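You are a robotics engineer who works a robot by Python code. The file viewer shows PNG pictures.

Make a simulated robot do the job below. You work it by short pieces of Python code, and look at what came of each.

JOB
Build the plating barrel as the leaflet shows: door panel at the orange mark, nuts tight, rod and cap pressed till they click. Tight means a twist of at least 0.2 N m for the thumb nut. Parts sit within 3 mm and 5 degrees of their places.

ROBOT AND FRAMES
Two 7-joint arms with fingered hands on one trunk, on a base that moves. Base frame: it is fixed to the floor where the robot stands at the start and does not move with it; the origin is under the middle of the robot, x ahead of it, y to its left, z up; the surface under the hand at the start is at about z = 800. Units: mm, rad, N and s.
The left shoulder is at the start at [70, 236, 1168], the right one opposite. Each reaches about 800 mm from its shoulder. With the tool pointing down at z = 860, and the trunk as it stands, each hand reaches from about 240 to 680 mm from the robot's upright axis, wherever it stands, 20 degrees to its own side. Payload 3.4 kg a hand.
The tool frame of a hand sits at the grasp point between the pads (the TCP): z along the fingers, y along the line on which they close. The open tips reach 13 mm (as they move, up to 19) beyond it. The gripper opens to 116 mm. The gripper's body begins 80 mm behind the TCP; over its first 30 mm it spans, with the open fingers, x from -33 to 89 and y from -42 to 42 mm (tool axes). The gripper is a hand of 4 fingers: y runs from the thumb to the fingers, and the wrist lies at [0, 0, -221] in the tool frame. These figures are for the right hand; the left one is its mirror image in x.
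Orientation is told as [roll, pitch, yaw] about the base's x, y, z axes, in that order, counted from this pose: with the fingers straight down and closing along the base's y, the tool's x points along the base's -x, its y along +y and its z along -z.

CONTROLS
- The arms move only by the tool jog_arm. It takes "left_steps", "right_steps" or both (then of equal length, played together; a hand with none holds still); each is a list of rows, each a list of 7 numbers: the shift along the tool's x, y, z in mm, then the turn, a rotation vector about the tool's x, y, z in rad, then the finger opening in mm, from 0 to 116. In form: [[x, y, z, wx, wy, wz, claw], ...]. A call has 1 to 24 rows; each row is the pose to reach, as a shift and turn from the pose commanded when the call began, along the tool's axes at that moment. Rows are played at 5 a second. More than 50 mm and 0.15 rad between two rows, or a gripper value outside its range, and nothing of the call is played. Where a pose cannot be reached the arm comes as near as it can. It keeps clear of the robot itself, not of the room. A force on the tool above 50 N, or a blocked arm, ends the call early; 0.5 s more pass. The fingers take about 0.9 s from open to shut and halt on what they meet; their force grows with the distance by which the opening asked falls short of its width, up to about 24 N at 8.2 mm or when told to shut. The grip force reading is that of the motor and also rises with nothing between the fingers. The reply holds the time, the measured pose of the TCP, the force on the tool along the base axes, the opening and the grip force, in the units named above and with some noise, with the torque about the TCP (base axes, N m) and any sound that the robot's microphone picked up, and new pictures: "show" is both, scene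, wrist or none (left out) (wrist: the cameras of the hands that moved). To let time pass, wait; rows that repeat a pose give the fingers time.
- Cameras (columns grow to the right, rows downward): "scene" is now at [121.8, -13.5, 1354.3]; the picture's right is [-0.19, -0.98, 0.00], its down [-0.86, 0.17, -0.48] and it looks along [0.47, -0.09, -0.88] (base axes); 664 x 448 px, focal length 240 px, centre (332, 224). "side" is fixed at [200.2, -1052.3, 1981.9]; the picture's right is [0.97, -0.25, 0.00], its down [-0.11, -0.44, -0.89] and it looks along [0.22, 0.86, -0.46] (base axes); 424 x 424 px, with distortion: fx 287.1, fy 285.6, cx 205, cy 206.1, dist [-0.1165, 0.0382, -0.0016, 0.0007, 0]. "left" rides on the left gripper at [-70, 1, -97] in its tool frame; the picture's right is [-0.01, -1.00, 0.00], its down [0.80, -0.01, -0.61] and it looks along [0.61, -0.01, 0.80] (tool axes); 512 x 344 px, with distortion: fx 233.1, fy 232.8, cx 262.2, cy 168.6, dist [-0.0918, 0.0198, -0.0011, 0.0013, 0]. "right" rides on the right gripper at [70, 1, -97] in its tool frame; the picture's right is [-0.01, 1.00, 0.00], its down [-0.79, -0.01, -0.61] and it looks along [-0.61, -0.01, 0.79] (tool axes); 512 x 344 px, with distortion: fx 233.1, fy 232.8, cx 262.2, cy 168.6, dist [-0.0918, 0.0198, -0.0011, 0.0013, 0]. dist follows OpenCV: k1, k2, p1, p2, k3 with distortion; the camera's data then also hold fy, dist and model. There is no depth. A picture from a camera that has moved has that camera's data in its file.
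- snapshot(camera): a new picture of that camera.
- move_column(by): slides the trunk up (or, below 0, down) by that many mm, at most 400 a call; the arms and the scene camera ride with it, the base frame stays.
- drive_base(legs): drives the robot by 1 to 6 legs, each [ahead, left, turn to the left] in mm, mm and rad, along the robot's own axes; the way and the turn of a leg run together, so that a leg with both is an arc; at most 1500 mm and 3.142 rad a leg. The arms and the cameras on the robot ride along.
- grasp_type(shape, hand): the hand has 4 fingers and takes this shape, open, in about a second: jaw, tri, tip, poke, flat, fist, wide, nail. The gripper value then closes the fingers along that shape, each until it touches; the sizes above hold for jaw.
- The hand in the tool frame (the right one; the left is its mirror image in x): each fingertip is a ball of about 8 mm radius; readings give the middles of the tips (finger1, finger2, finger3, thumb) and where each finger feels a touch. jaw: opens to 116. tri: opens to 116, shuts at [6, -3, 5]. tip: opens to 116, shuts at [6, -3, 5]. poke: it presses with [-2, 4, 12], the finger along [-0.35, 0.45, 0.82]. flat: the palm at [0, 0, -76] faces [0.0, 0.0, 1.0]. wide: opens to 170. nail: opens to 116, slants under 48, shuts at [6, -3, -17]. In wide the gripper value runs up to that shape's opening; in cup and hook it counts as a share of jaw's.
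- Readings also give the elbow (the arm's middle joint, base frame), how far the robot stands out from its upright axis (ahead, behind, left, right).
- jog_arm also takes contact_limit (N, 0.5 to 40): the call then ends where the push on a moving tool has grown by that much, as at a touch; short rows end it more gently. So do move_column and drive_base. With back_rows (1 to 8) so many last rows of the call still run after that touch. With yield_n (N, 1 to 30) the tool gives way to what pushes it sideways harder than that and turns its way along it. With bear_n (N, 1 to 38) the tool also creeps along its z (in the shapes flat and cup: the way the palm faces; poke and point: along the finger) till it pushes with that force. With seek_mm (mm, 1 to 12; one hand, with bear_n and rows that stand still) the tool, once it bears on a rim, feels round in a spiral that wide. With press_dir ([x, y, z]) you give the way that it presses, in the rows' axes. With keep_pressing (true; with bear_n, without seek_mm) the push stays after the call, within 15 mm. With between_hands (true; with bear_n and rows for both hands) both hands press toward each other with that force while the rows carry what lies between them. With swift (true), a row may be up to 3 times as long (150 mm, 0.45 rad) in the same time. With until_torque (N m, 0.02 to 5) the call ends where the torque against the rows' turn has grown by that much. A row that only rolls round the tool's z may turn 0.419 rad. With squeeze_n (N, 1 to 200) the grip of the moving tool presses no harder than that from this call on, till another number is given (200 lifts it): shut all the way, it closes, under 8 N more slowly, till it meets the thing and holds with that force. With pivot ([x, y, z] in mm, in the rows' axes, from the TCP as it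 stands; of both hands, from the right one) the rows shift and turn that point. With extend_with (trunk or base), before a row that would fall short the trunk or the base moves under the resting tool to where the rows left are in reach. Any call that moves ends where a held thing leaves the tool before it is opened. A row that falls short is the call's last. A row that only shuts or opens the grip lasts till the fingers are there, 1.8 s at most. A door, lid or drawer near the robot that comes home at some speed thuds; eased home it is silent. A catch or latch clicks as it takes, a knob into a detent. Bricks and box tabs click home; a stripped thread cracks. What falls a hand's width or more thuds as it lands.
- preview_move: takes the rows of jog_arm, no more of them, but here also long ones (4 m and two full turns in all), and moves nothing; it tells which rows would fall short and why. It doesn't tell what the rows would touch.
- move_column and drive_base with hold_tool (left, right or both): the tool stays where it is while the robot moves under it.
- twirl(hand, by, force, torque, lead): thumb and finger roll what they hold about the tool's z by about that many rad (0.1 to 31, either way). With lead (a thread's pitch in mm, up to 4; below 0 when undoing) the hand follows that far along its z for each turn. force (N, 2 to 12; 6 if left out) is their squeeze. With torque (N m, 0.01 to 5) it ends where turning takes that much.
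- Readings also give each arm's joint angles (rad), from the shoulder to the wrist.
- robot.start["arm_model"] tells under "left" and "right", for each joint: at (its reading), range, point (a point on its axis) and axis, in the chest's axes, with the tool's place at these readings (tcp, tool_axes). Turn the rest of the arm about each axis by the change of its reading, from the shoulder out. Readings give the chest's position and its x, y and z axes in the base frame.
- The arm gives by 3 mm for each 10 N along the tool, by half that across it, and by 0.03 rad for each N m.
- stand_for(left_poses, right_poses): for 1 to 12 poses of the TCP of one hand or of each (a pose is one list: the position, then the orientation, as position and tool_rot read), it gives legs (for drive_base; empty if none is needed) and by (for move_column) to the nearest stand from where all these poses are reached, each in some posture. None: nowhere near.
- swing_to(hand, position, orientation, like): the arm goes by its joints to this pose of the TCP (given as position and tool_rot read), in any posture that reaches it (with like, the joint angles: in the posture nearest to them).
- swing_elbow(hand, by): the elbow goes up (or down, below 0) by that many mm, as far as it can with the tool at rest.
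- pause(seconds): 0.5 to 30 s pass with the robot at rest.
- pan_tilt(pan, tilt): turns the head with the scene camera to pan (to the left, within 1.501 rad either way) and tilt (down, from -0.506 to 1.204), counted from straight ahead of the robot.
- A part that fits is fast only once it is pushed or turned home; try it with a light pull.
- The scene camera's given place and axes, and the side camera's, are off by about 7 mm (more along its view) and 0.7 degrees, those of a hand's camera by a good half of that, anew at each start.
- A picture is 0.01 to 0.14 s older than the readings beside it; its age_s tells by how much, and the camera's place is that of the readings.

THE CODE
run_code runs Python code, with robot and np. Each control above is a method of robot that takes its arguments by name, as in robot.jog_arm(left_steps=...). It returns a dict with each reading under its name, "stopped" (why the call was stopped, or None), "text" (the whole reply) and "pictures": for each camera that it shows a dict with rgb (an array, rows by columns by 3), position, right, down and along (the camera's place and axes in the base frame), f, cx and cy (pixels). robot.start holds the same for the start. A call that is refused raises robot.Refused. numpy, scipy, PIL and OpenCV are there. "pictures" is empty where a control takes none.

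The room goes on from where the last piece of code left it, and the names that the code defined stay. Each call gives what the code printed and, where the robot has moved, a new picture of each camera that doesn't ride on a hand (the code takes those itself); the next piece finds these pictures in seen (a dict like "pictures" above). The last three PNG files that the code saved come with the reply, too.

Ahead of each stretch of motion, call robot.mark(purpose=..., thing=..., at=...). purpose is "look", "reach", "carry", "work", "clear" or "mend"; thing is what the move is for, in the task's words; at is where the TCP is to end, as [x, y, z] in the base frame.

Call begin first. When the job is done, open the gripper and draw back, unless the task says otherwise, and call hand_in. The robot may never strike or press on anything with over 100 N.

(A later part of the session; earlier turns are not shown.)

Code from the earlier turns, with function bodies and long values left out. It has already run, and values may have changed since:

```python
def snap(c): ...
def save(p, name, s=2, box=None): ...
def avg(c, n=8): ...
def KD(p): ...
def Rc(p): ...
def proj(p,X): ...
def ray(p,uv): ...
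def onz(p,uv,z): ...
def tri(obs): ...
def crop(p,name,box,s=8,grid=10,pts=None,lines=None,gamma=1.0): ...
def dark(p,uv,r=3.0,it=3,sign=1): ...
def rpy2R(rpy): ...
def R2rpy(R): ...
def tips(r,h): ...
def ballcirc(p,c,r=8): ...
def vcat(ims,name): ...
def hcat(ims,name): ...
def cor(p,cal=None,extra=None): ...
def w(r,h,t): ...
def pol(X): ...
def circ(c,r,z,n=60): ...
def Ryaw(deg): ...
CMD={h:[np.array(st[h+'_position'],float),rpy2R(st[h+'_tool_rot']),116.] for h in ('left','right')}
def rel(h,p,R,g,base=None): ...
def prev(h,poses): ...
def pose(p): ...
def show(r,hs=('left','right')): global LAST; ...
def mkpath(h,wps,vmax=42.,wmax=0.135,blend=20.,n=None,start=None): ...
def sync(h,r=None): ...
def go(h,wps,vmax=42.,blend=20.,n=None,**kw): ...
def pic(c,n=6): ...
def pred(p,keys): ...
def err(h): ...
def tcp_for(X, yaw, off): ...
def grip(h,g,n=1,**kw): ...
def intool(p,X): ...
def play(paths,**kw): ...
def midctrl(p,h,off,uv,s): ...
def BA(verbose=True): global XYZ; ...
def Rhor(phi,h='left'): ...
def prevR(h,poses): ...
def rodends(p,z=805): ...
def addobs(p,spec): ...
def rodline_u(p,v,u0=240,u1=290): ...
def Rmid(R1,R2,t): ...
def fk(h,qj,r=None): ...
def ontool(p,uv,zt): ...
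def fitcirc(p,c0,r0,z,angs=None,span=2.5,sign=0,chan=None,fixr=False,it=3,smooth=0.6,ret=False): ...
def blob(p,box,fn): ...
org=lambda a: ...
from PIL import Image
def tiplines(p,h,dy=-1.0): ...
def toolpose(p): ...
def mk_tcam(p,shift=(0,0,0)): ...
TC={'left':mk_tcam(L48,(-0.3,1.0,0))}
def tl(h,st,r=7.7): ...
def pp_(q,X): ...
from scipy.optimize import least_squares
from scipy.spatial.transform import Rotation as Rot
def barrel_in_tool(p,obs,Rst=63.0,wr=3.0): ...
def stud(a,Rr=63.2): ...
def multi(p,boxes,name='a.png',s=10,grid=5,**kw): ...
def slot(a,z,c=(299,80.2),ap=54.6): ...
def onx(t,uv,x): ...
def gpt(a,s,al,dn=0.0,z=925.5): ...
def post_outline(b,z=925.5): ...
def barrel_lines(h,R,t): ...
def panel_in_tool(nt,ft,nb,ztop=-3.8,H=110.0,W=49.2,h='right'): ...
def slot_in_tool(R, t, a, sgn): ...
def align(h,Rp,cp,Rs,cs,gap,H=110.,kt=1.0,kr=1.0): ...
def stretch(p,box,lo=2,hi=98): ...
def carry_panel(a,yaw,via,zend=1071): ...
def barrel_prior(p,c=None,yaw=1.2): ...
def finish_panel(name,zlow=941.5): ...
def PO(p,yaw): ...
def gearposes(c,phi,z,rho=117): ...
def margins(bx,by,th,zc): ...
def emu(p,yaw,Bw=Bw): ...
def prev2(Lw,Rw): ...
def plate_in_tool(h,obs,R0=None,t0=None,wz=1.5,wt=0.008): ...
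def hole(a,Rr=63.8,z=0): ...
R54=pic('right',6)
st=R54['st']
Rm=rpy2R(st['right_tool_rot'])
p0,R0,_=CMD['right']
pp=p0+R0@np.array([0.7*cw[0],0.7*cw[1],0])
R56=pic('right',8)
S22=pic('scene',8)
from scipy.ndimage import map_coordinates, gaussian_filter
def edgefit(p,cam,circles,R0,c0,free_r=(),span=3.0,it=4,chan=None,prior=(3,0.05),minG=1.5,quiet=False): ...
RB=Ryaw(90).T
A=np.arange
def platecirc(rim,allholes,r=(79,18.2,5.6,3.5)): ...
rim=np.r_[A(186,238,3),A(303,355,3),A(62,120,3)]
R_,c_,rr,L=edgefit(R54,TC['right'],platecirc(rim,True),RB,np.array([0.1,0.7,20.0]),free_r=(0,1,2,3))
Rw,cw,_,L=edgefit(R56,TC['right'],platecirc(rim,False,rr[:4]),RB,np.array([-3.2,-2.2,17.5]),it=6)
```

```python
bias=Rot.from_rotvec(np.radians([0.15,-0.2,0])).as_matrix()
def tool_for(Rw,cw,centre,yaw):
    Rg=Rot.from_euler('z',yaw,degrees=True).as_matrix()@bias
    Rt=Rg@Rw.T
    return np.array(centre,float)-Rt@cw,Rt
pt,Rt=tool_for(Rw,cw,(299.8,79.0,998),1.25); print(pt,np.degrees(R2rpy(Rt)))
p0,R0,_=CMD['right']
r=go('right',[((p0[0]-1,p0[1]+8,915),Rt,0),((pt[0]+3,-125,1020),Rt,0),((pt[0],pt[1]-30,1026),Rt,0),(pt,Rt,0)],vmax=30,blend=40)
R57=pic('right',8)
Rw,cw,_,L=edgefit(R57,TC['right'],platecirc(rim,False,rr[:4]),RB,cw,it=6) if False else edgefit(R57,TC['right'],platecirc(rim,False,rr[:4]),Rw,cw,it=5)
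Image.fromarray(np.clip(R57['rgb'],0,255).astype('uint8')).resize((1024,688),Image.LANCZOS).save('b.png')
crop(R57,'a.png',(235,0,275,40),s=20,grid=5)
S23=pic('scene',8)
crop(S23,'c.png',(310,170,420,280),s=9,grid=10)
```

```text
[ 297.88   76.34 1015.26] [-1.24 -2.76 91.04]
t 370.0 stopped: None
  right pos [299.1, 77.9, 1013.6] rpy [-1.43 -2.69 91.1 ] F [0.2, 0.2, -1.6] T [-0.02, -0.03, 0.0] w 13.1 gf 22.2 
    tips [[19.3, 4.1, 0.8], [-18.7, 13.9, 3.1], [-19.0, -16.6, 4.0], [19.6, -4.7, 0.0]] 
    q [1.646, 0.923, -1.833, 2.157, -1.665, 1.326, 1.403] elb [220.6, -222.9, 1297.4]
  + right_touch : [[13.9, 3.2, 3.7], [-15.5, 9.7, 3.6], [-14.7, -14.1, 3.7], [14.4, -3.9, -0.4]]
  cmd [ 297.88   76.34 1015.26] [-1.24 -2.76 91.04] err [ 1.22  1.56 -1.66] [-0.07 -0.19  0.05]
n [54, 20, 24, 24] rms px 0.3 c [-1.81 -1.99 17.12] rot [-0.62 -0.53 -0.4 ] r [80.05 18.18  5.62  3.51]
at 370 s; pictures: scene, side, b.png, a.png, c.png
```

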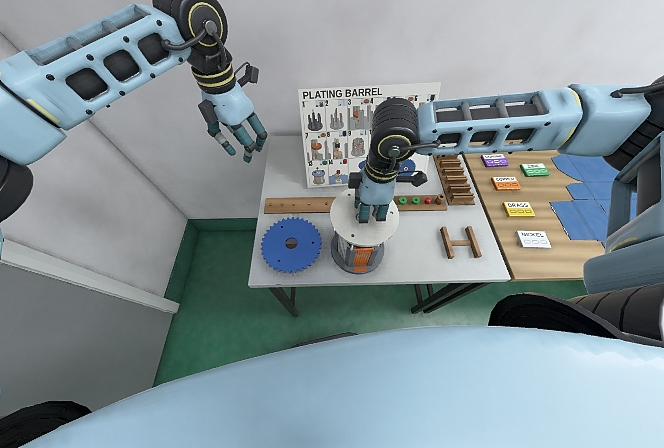

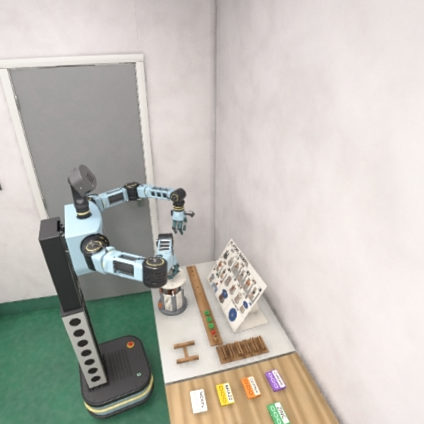

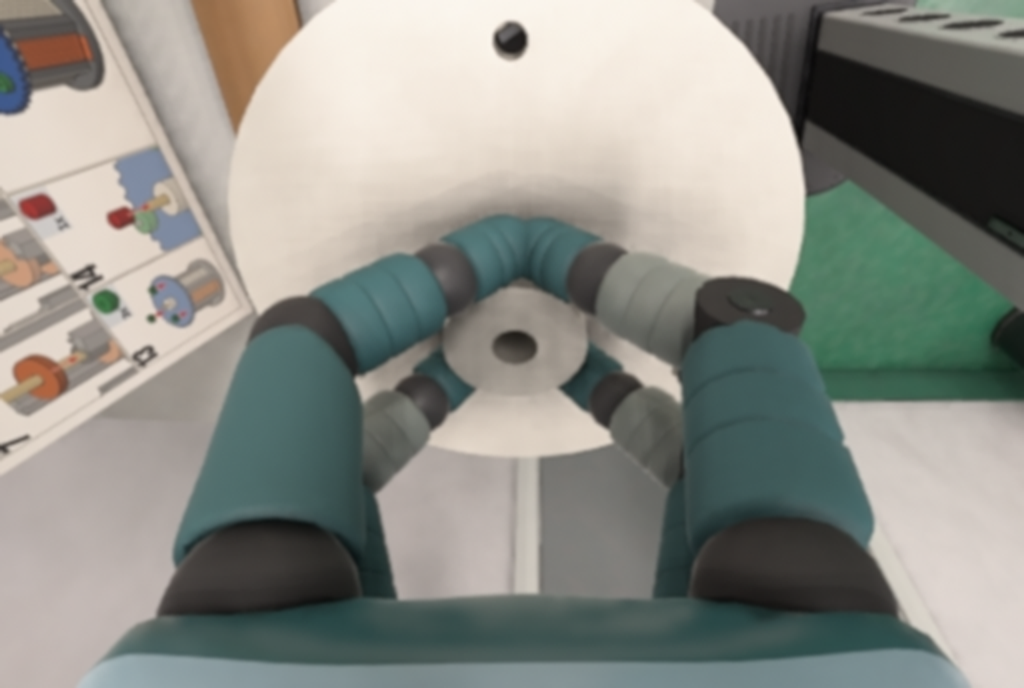

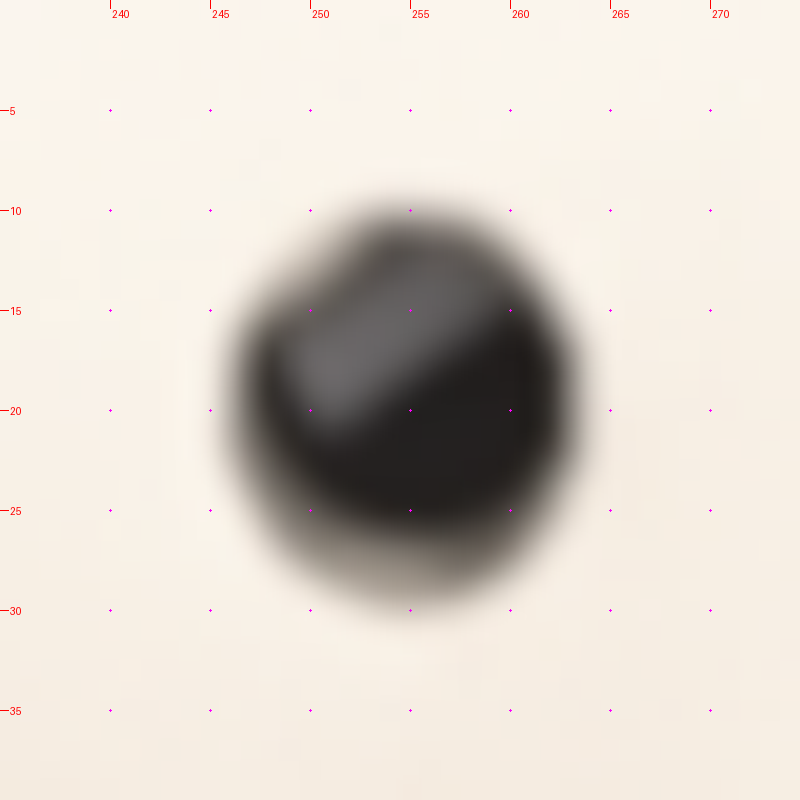

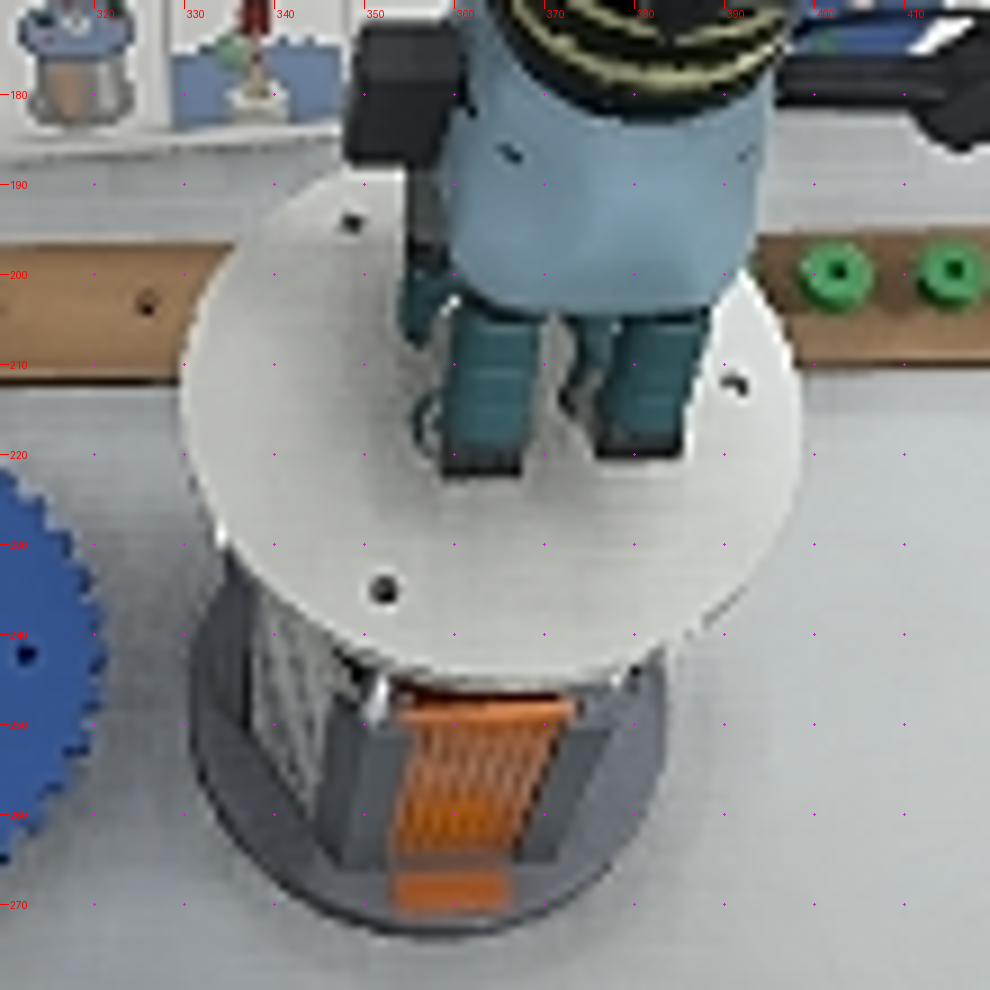

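```python
R,tt=barrel_prior(R57)
crop(R57,'a.png',(235,0,275,40),s=20,grid=5,lines=barrel_lines('right',R,tt),gamma=0.7)
print('plate rot in tool rel yaw90',np.degrees(Rot.from_matrix(RB.T@Rw).as_rotvec()).round(2))
st=R57['st']; Rm=rpy2R(st['right_tool_rot']); pm=np.array(st['right_position'])
print('plate centre',(pm+Rm@cw).round(2),'rot',np.degrees(Rot.from_matrix(Rm@Rw).as_rotvec()).round(2))
q22,q23=cor(S22),cor(S23)
print(S22['position'],S23['position'])
H=[onz(q23,dark(S23,uv,2.5,3) if False else uv,996.5)[0] for uv in[(348.7,194.3),(352.3,235.0),(391.2,212.2)]]
print(np.round(H,1),np.mean(H,0).round(2))
Sx=[onz(q22,uv,959.5)[0] for uv in[(347.8,204.6),(350.4,248.6),(387.9,221.6)]]
print(np.round(Sx,1),np.mean(Sx,0).round(2),onz(q22,(363.7,218.4),981).round(2))
multi(S22,[(340,198,356,214),(343,240,359,256),(380,214,396,230),(356,211,372,227)],name='b.png',s=20,grid=2)
```

```text
plate rot in tool rel yaw90 [-3.23  0.5  -0.14]
plate centre [301.47  80.56 996.63] rot [-0.53 -0.93  0.9 ]
[   6.   168.3 1479. ] [   6.9  169.9 1476.7]
[[358.1 112.9 996.5]
 [246.7 111.7 996.5]
 [304.3  16.7 996.5]] [303.01  80.43 996.5 ]
[[354.  111.7 959.5]
 [230.8 113.  959.5]
 [301.1  15.5 959.5]] [295.3   80.04 959.5 ] [[298.88  78.31 981.  ]]
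at 370 s; pictures: a.png, b.png
```

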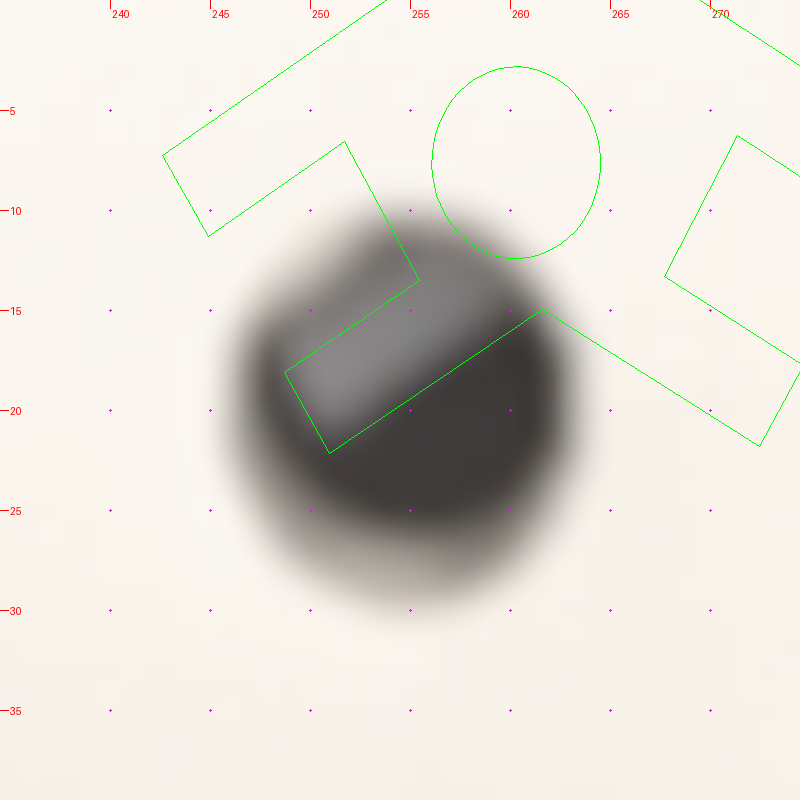

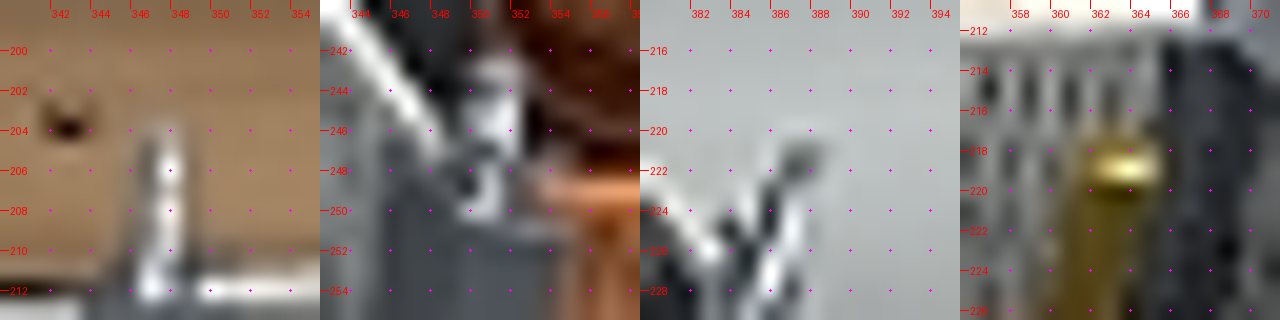

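```python
def move_held(h,Rw,cw,st,dpos,Rgoal):
    """shift held thing's centre by dpos (base) and turn it to Rgoal (base), relative to what was measured in st"""
    Rm=rpy2R(st[h+'_tool_rot']); p0,R0,_=CMD[h]
    dR=Rgoal@(Rm@Rw).T
    return p0+R0@cw+np.array(dpos,float)-dR@R0@cw, dR@R0
Rg=Rot.from_euler('z',1.25,degrees=True).as_matrix()@bias
p1,R1=move_held('right',Rw,cw,R57['st'],(-1.8,-1.9,-4.5),Rg); p0,R0,_=CMD['right']; print(p0,p1,np.degrees(R2rpy(R1)))
r=play({'right':[(np.r_[p1[:2],p0[2]-1.5],R1,0),(p1,R1,0),(p1,R1,0)]})
R58=pic('right',8)
Rw,cw,_,L=edgefit(R58,TC['right'],platecirc(rim,False,rr[:4]),Rw,cw,it=5)
st=R58['st']; Rm=rpy2R(st['right_tool_rot']); pm=np.array(st['right_position'])
print('plate centre',(pm+Rm@cw).round(2),'rot',np.degrees(Rot.from_matrix(Rm@Rw).as_rotvec()).round(2))
R,tt=barrel_prior(R58)
crop(R58,'a.png',(235,0,275,40),s=20,grid=5,lines=barrel_lines('right',R,tt),gamma=0.7)
```

```text
[ 297.88   76.34 1015.26] [ 296.32   74.22 1010.76] [-0.52 -3.45 91.35]
t 370.8 stopped: None
  right pos [297.0, 75.9, 1009.5] rpy [-0.8  -3.15 91.44] F [-0.3, 0.2, -1.3] T [0.0, 0.0, 0.0] w 13.0 gf 22.3 
    tips [[19.3, 4.1, 0.8], [-18.7, 13.9, 3.1], [-19.0, -16.6, 4.0], [19.6, -4.7, 0.0]] 
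    q [1.634, 0.937, -1.838, 2.161, -1.669, 1.312, 1.382] elb [213.4, -227.4, 1291.7]
n [54, 20, 24, 24] rms px 0.26 c [-1.81 -2.   17.1 ] rot [-0.02 -0.03 -0.  ] r [80.05 18.18  5.62  3.51]
plate centre [299.17  78.7  992.55] rot [-0.09 -0.32  1.27]
at 371 s; pictures: scene, side, a.png
```

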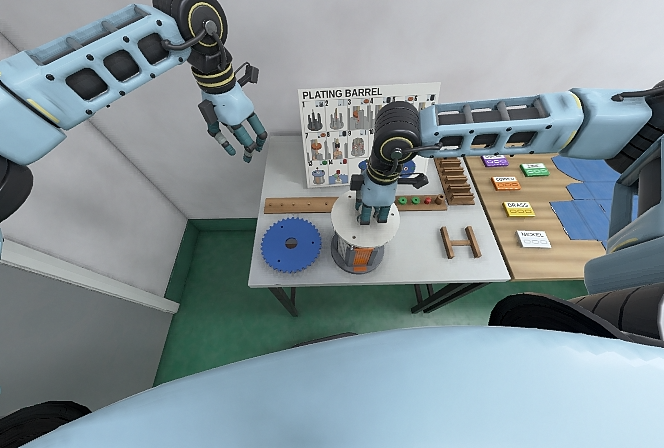

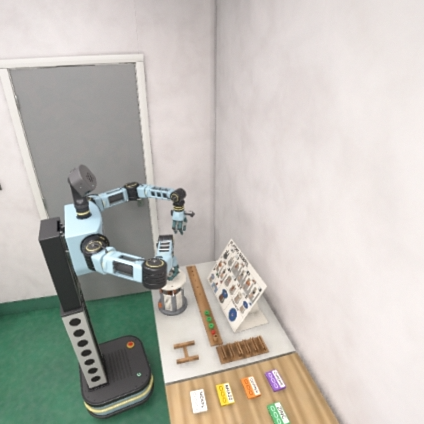

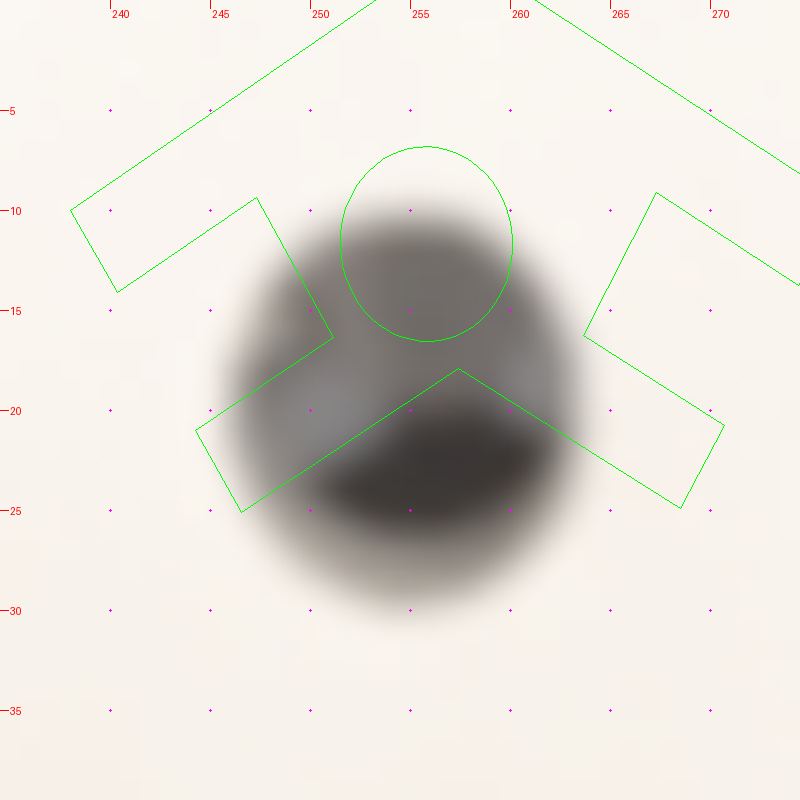

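```python
p0,R0,_=CMD['right']; pp=p0+np.array([0.5,0.6,0])
r=play({'right':[(pp+[0,0,-dz],R0,0) for dz in(0.5,2,4,6,9,13,18,22)]},contact_limit=3)
R59=pic('right',8)
Rw,cw,_,L=edgefit(R59,TC['right'],platecirc(rim,False,rr[:4]),Rw,cw,it=5)
st=R59['st']; Rm=rpy2R(st['right_tool_rot']); pm=np.array(st['right_position'])
print('plate centre',(pm+Rm@cw).round(2),'rot',np.degrees(Rot.from_matrix(Rm@Rw).as_rotvec()).round(2))
R,tt=barrel_prior(R59)
multi(R59,[(235,0,275,40),(237,152,277,192)],s=18,lines=barrel_lines('right',R,tt),gamma=0.7)
```

```text
t 373.0 stopped: None
  right pos [296.7, 76.0, 987.7] rpy [-0.8  -3.15 91.56] F [0.2, -0.4, -1.4] T [0.03, 0.01, -0.01] w 13.0 gf 22.5 
    tips [[19.3, 4.1, 0.8], [-18.7, 13.9, 3.1], [-19.0, -16.6, 4.0], [19.6, -4.7, 0.0]] 
    q [1.588, 0.92, -1.861, 2.136, -1.719, 1.274, 1.388] elb [215.0, -221.6, 1287.6]
n [53, 20, 24, 24] rms px 0.27 c [-1.82 -2.01 17.07] rot [-0.01 -0.03 -0.05] r [80.05 18.18  5.62  3.51]
plate centre [298.87  78.82 970.78] rot [-0.11 -0.36  1.33]
at 373 s; pictures: scene, side, a.png
```

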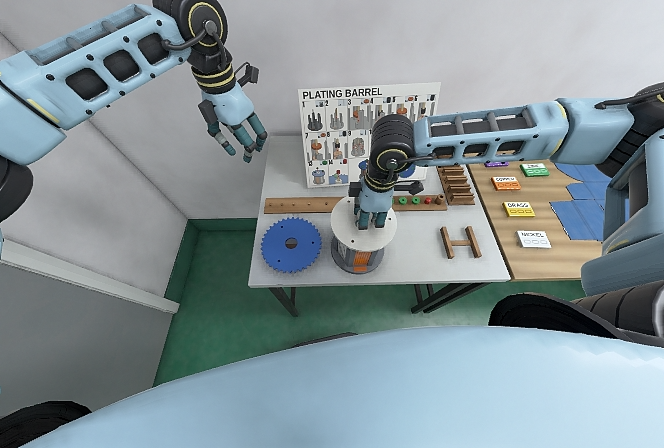

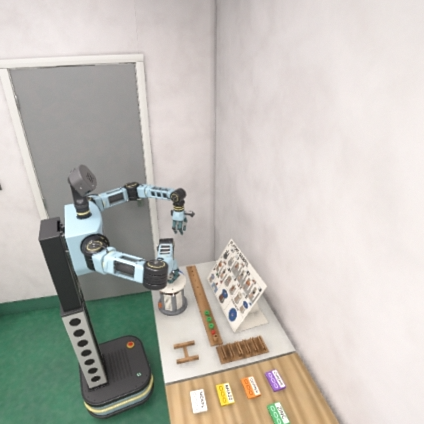

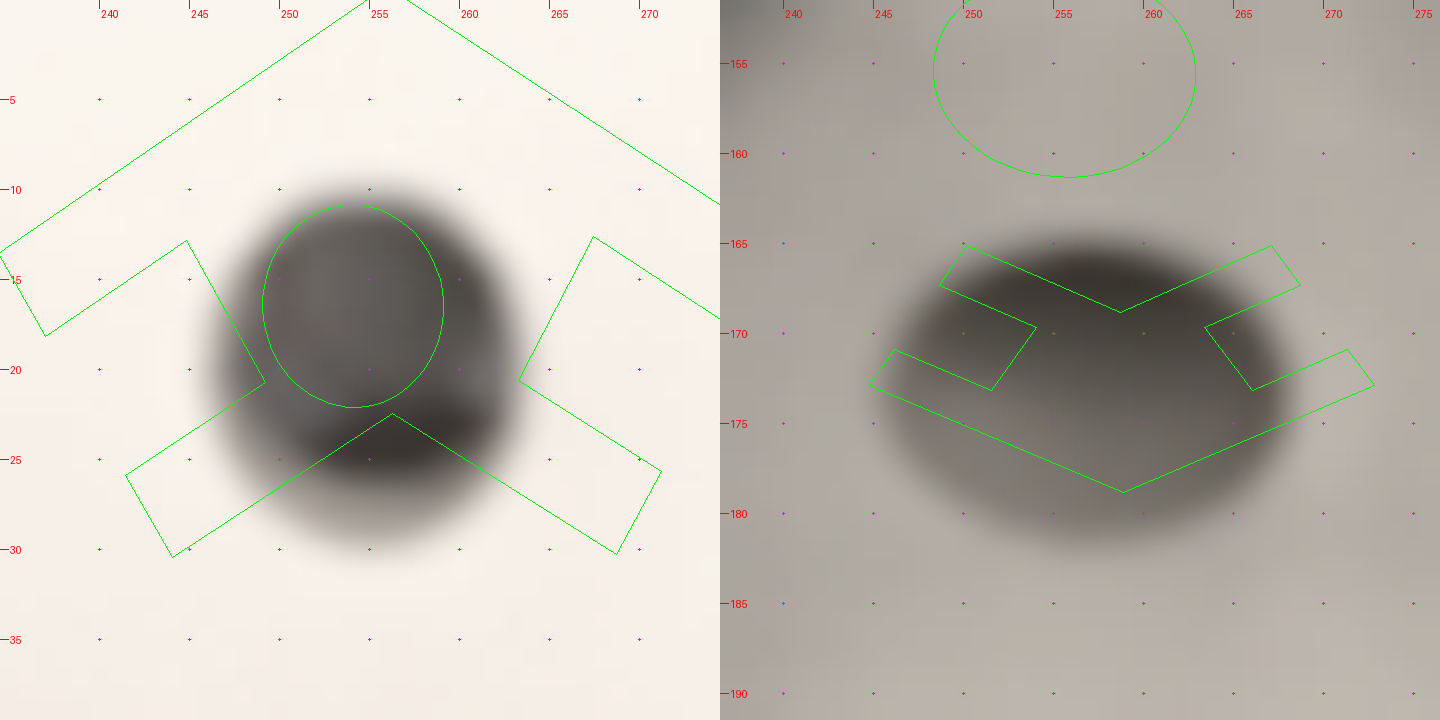

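```python
p0,R0,_=CMD['right']; pp=p0+np.array([0.4,0,0])
r=play({'right':[(pp+[0,0,-dz],R0,0) for dz in(1.5,3.5,5.5,8,12,18,25,31,35,37,39,41)]},contact_limit=4)
R60=pic('right',6)
Rw,cw,_,L=edgefit(R60,TC['right'],platecirc(rim,False,rr[:4])[:2],Rw,cw,it=5)
st=R60['st']; Rm=rpy2R(st['right_tool_rot']); pm=np.array(st['right_position'])
print('plate centre',(pm+Rm@cw).round(2),'rot',np.degrees(Rot.from_matrix(Rm@Rw).as_rotvec()).round(2))
Image.fromarray(np.clip(R60['rgb'],0,255).astype('uint8')).resize((1024,688),Image.LANCZOS).save('b.png')
```

```text
t 376.3 stopped: stopped in row 12 (right hand): the force on the tool changed by as much as was asked; the commanded pose now lies on the row's line, as far along as the tool got
  right pos [297.9, 75.4, 949.6] rpy [-0.57 -3.32 91.56] F [-0.3, 0.6, -0.4] T [0.03, 0.0, 0.01] w 13.1 gf 21.7 
    tips [[18.8, 3.2, 1.0], [-19.2, 12.9, 2.6], [-19.0, -16.6, 4.0], [19.6, -4.7, 0.0]] 
    q [1.508, 0.895, -1.899, 2.084, -1.801, 1.206, 1.386] elb [215.9, -214.9, 1270.3]
  + stopped in row 12 (right hand) : the force on the tool changed by as much as was asked; the commanded pose now lies on the row's line, as far along as the tool got
n [54, 19] rms px 0.28 c [-1.62 -1.97 16.92] rot [ 0.06  0.14 -0.01] r [80.05 18.18]
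plate centre [299.97  78.05 932.82] rot [0.12 0.02 1.34]
at 376 s; pictures: scene, side, b.png
```

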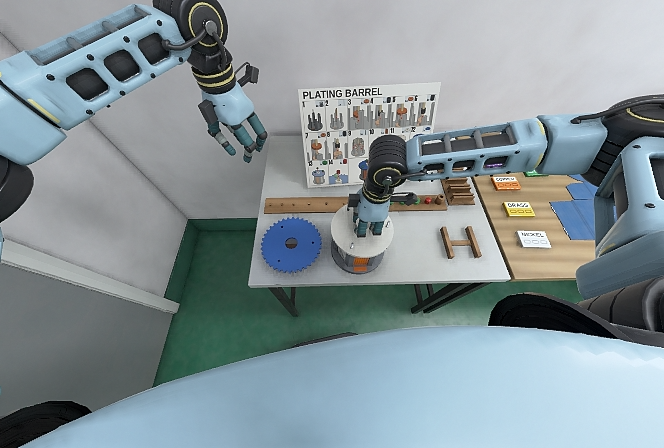

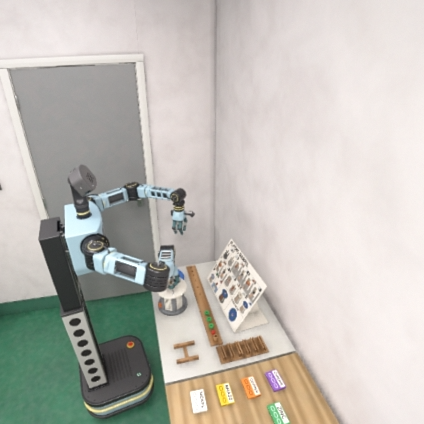

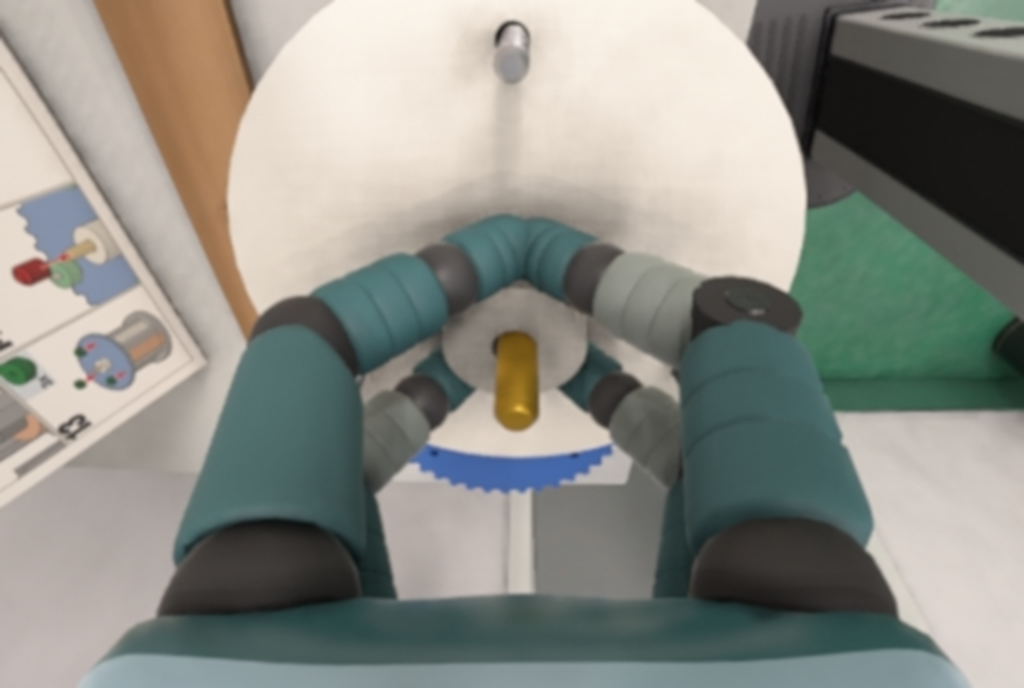

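```python
p0,R0,_=CMD['right']
robot.mark(purpose='clear',thing='white end plate',at=[298,76,1005])
r=play({'right':[(p0,R0,34),(p0,R0,34),(p0+[0,0,8],R0,34),(p0+[0,0,32],R0,34),(p0+[0,0,58],R0,34)]},squeeze_n=200)
R61=pic('right',8)
Image.fromarray(np.clip(R61['rgb'],0,255).astype('uint8')).resize((1024,688),Image.LANCZOS).save('c.png')
GC=np.array([310.7,273.5]); phi=-42
lh,rh=gearposes(GC,phi,872,121)
robot.mark(purpose='reach',thing='blue gear',at=[round(rh[0]),round(rh[1]),825])
n=13
PR=mkpath('right',[((315,92,1022),96,33),((rh[0],rh[1],1005),138,31),(rh,138,31)],blend=30,n=n)
PL=mkpath('left',[((250,352,960),-42,31),((lh[0],lh[1],905),-42,31),(lh,-42,31)],blend=30,n=n)
print(len(PR),len(PL))
r=play({'left':PL,'right':PR})
L83=pic('left',8); R62=pic('right',8)
Image.fromarray(np.clip(L83['rgb'],0,255).astype('uint8')).resize((1024,688),Image.LANCZOS).save('a.png')
Image.fromarray(np.clip(R62['rgb'],0,255).astype('uint8')).resize((1024,688),Image.LANCZOS).save('b.png')
```

```text
t 378.5 stopped: None
  right pos [296.0, 74.8, 1005.9] rpy [-0.69 -3.32 91.44] F [-1.4, 0.6, -0.7] T [-0.02, 0.02, -0.02] w 33.9 gf 0.0 
    tips [[19.1, 25.4, 5.2], [-19.2, 25.3, 4.3], [-18.3, -24.9, 5.0], [18.5, -25.6, 4.9]] 
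    q [1.6, 0.941, -1.813, 2.155, -1.682, 1.319, 1.379] elb [212.5, -226.1, 1289.9]
13 13
t 382.3 stopped: None
  left pos [220.0, 354.4, 873.2] rpy [  0.     0.   -41.94] F [0.0, -0.3, -0.3] T [-0.03, 0.01, 0.01] w 29.6 gf 0.2 
    tips [[-19.0, 22.9, 4.8], [19.2, 23.9, 5.1], [18.4, -22.8, 5.4], [-18.7, -22.4, 5.6]] 
    q [1.197, 0.735, -1.815, 1.965, -2.044, 1.241, -1.138] elb [80.4, 603.6, 1205.9]
  right pos [399.2, 192.6, 870.7] rpy [  0.29  -0.11 137.57] F [-0.2, -0.2, 0.5] T [0.0, -0.01, 0.0] w 30.9 gf 0.0 
    tips [[18.6, 23.3, 5.3], [-19.6, 23.9, 4.3], [-19.2, -24.0, 4.8], [18.8, -22.6, 5.4]] 
    q [1.318, 0.246, -1.85, 1.164, -1.674, 1.168, 0.323] elb [259.0, -52.6, 1216.8]
  + left joints allow a turn about the tool's z of : [1.92, -4.887]
at 382 s; pictures: scene, side, c.png, a.png, b.png
```

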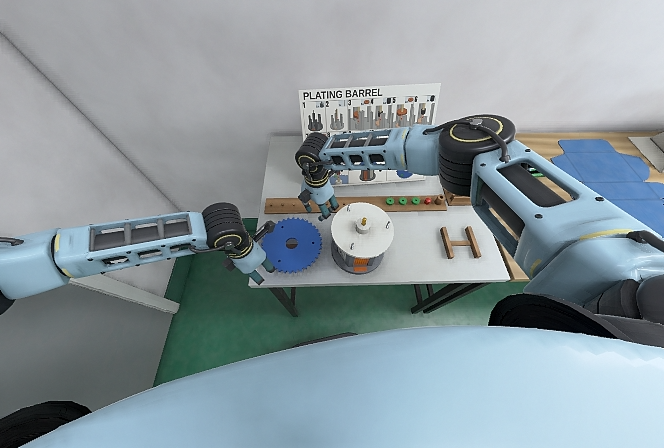

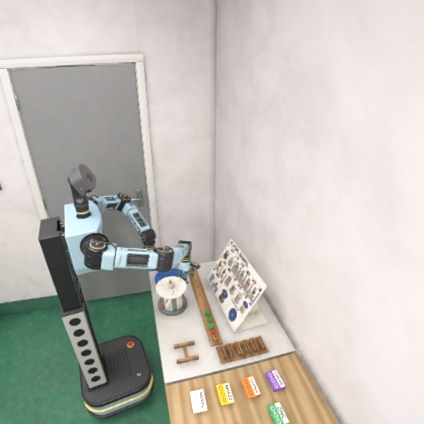

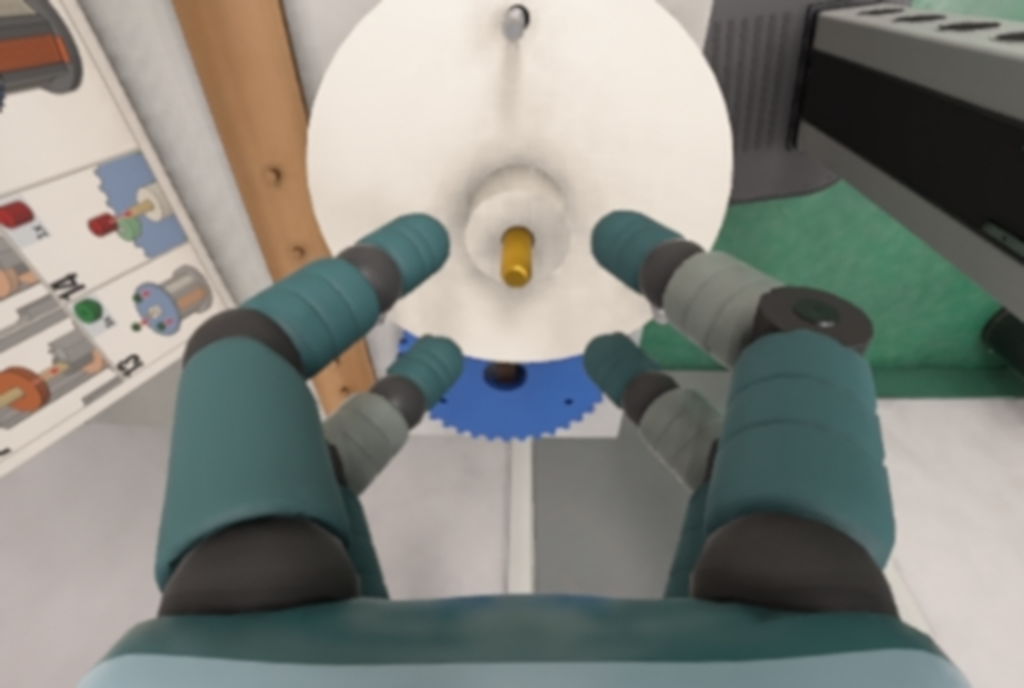

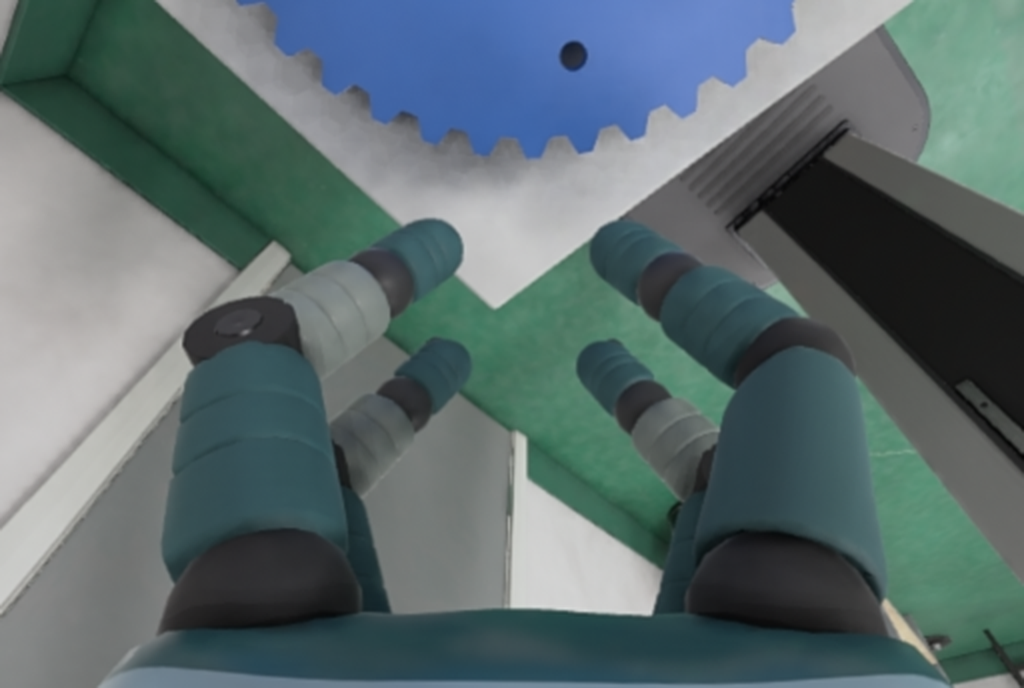

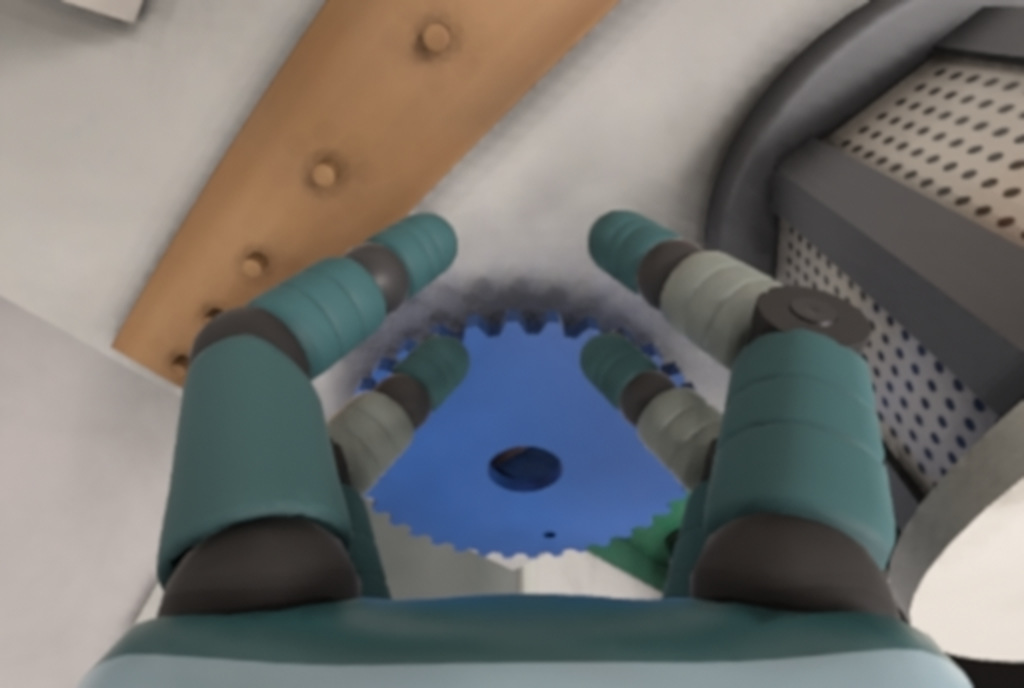

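```python
def rectify(p,cam,R,c,ext,s=6,name=None,lines=None):
    xs=np.arange(ext[0],ext[1],1/s); ys=np.arange(ext[2],ext[3],1/s)
    X,Y=np.meshgrid(xs,ys[::-1]); P=np.c_[X.ravel(),Y.ravel(),0*X.ravel()]@R.T+c
    uv=proj(cam,P); a=np.array(p['rgb'],float)
    im=np.stack([map_coordinates(a[...,k],[uv[:,1],uv[:,0]],order=3,mode='constant') for k in range(3)],-1).reshape(*X.shape,3)
    im=Image.fromarray(np.clip(im,0,255).astype('uint8'))
    from PIL import ImageDraw
    d=ImageDraw.Draw(im)
    for L_ in lines or []: d.line([((x-ext[0])*s,(ext[3]-y)*s-1) for x,y in np.array(L_)[:,:2]],fill=(0,255,0))
    if name: im.save(name)
    return im
def world_in_tool(p,c,yaw=0):
    h=p['cam']; st=p['st']; Rm=rpy2R(st[h+'_tool_rot']); pm=np.array(st[h+'_position'])
    return Rm.T@Rot.from_euler('z',yaw,degrees=True).as_matrix(),Rm.T@(np.array(c,float)-pm)
RgL,cgL=world_in_tool(L83,(310.7,273.5,828.6))
ln=[circ((0,0),r_,0) for r_ in(84,90)]+[circ(hole(150)[:2],3.5,0)]+[[(80*np.cos(np.radians(a)),80*np.sin(np.radians(a))),(94*np.cos(np.radians(a)),94*np.sin(np.radians(a)))] for a in range(0,360,10)]
rectify(L83,TC['left'],RgL,cgL,(-100,40,-30,100),s=8,name='a.png',lines=ln)
```

```text
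at 382 s; pictures: a.png
```

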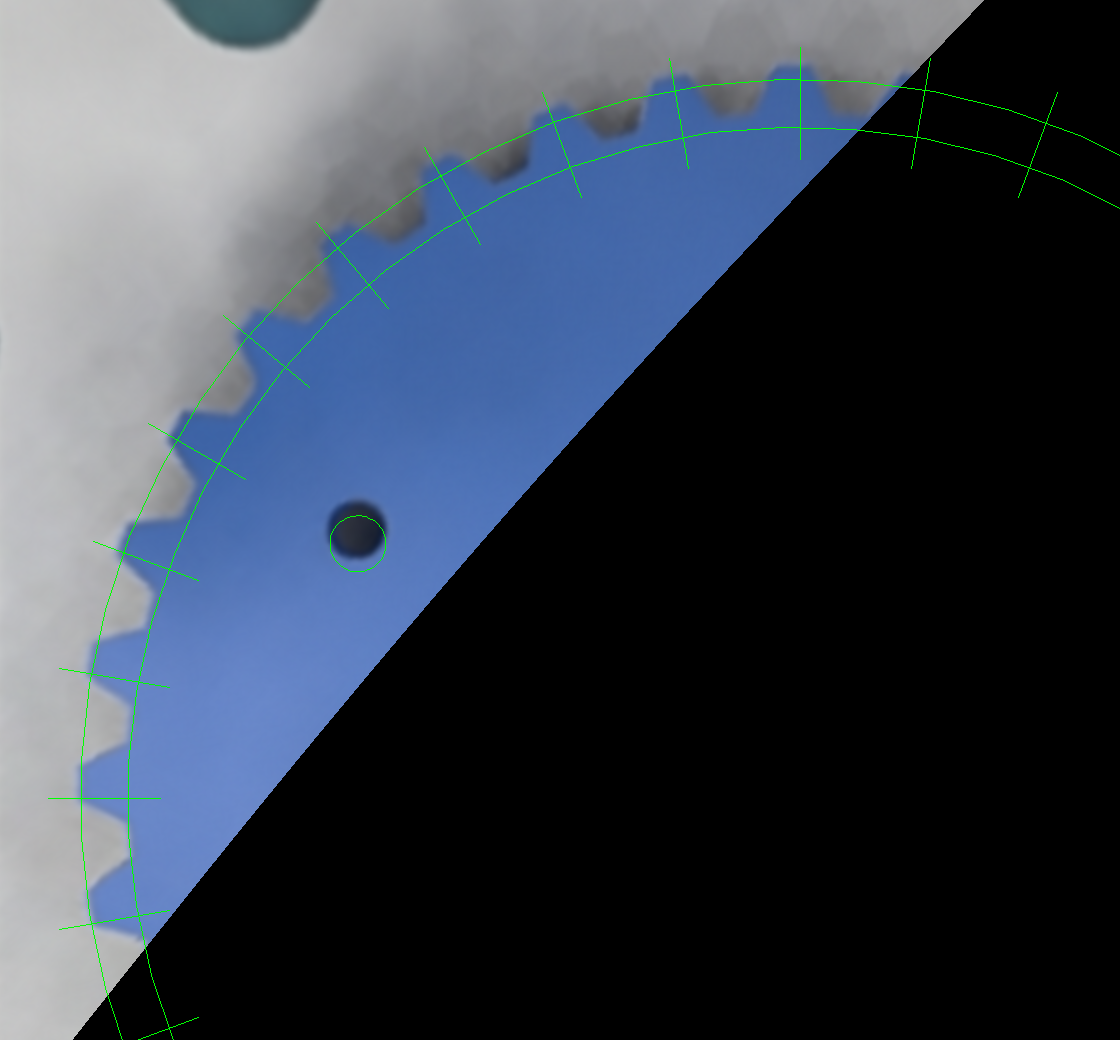

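```python
def curvefit(p,cam,segs,R0,c0,span=3.0,it=4,chan=None,prior=(3,3,1.5,0.01,0.01,0.05),minG=3,quiet=False):
    """segs: list of (points Nx3, outward normals Nx3, sign) in the thing's frame; sign=+1: channel rises outward"""
    g=np.array(p['rgb'],float); g=g.mean(2) if chan is None else chan(g); g=gaussian_filter(g,0.6)
    M=np.vstack([s[0] for s in segs]); Nn=np.vstack([s[1] for s in segs]); sg=np.concatenate([np.full(len(s[0]),s[2]) for s in segs])
    Tn=np.c_[-Nn[:,1],Nn[:,0],0*Nn[:,0]]
    x=np.zeros(6); mk=lambda x:(R0@Rot.from_rotvec(x[3:6]).as_matrix(),c0+x[:3])
    for n in range(it):
        R,c=mk(x); P=proj(cam,M@R.T+c); T=proj(cam,(M+0.2*Tn)@R.T+c)-P; N=np.c_[T[:,1],-T[:,0]]; N/=np.linalg.norm(N,axis=1)[:,None]
        N*=np.sign(((proj(cam,(M+0.2*Nn)@R.T+c)-P)*N).sum(1))[:,None]
        sp=span if n<2 else min(span,2.0); s=np.arange(-sp,sp+.01,0.125); S=P[:,None,:]+s[None,:,None]*N[:,None,:]
        v=lambda d: map_coordinates(g,[(S+d*N[:,None,:])[...,1],(S+d*N[:,None,:])[...,0]],order=1,mode='nearest')
        G=v(0.75)-v(-0.75); G=np.where(sg[:,None]==0,np.abs(G),G*sg[:,None]); i=G.argmax(1)
        ok=(G.max(1)>minG)&(i>0)&(i<len(s)-1)&(P[:,1]>3)&(P[:,1]<g.shape[0]-4)&(P[:,0]>3)&(P[:,0]<g.shape[1]-4)
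        W=np.clip(G-0.7*G.max(1)[:,None],0,None); off=(W@s)/np.maximum(W.sum(1),1e-9); E=P+N*off[:,None]
        def res(x):
            R,c=mk(x); return np.r_[((proj(cam,M[ok]@R.T+c)-E[ok])*N[ok]).sum(1)/0.4,x/np.array(prior)]
        s_=least_squares(res,x,loss='cauchy'); x=s_.x
    R,c=mk(x)
    if not quiet: print('n',ok.sum(),'of',len(ok),'med px',(0.4*np.median(np.abs(s_.fun[:-6]))).round(2),'c',c.round(2),'drot',np.degrees(x[3:]).round(2))
    return R,c,E[ok]
def pol(r,a): a=np.radians(a); return np.array([r*np.cos(a),r*np.sin(a),0.])
def gearsegs(teeth,sign=-1):
    P,N=[],[]
    for a in teeth:
        v=[pol(84,a-3.5),pol(90,a-1.45),pol(90,a+1.45),pol(84,a+3.5),pol(84,a+6.5)]
        for A_,B_ in zip(v[:-1],v[1:]):
            d=B_-A_; n=np.array([d[1],-d[0],0])/np.linalg.norm(d)
            for f in(0.4,0.6): P.append(A_+f*d); N.append(n)
    return (np.array(P),np.array(N),sign)
def circseg(c,r,angs,sign):
    N=np.array([pol(1,a) for a in angs]); return (np.array(c,float)+r*N,N,sign)
def gearline(cam,R,c):
    v=np.array([x for a in range(0,370,10) for x in(pol(84,a-3.5),pol(90,a-1.45),pol(90,a+1.45),pol(84,a+3.5))])
    return [proj(cam,v@R.T+c)]+[proj(cam,circ(hole(a)[:2],3.5,0)@R.T+c) for a in(30,150,270)]+[proj(cam,circ((0,0),19,0)@R.T+c)]
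blue=lambda g: g[...,2]-g[...,0]
def report(p,R,c):
    h=p['cam']; st=p['st']; Rm=rpy2R(st[h+'_tool_rot']); pm=np.array(st[h+'_position'])
    print('   base:',(pm+Rm@c).round(2),'rot',np.degrees(Rot.from_matrix(Rm@R).as_rotvec()).round(2))
RgL,cgL=world_in_tool(L83,(310.6,275.3,828.6))
RgL,cgL,_=curvefit(L83,TC['left'],[gearsegs(range(90,200,10)),circseg(hole(150),3.5,A(0,360,30),1)],RgL,cgL,chan=blue); report(L83,RgL,cgL)
RgR,cgR=world_in_tool(R62,(310.6,273.5,828.6))
RgR,cgR,_=curvefit(R62,TC['right'],[gearsegs(range(90,140,10)),gearsegs(range(170,190,10)),gearsegs(range(310,340,10)),circseg((0,0,0),19,A(0,360,10),1),circseg(hole(150),3.5,A(0,360,30),1)],RgR,cgR,chan=blue); report(R62,RgR,cgR)
crop(R62,'a.png',(170,140,360,295),s=6,grid=10,lines=gearline(TC['right'],RgR,cgR))
```

```text
n 98 of 100 med px 0.13 c [-119.82    1.8    45.32] drot [-0.18  0.08  0.18]
   base: [310.33 275.65 827.88] rot [-0.18  0.08  0.18]
n 126 of 128 med px 0.24 c [-120.76   -0.54   44.44] drot [-0.09  0.17  0.02]
   base: [310.22 274.37 826.5 ] rot [-0.09  0.17  0.02]
at 382 s; pictures: a.png
```

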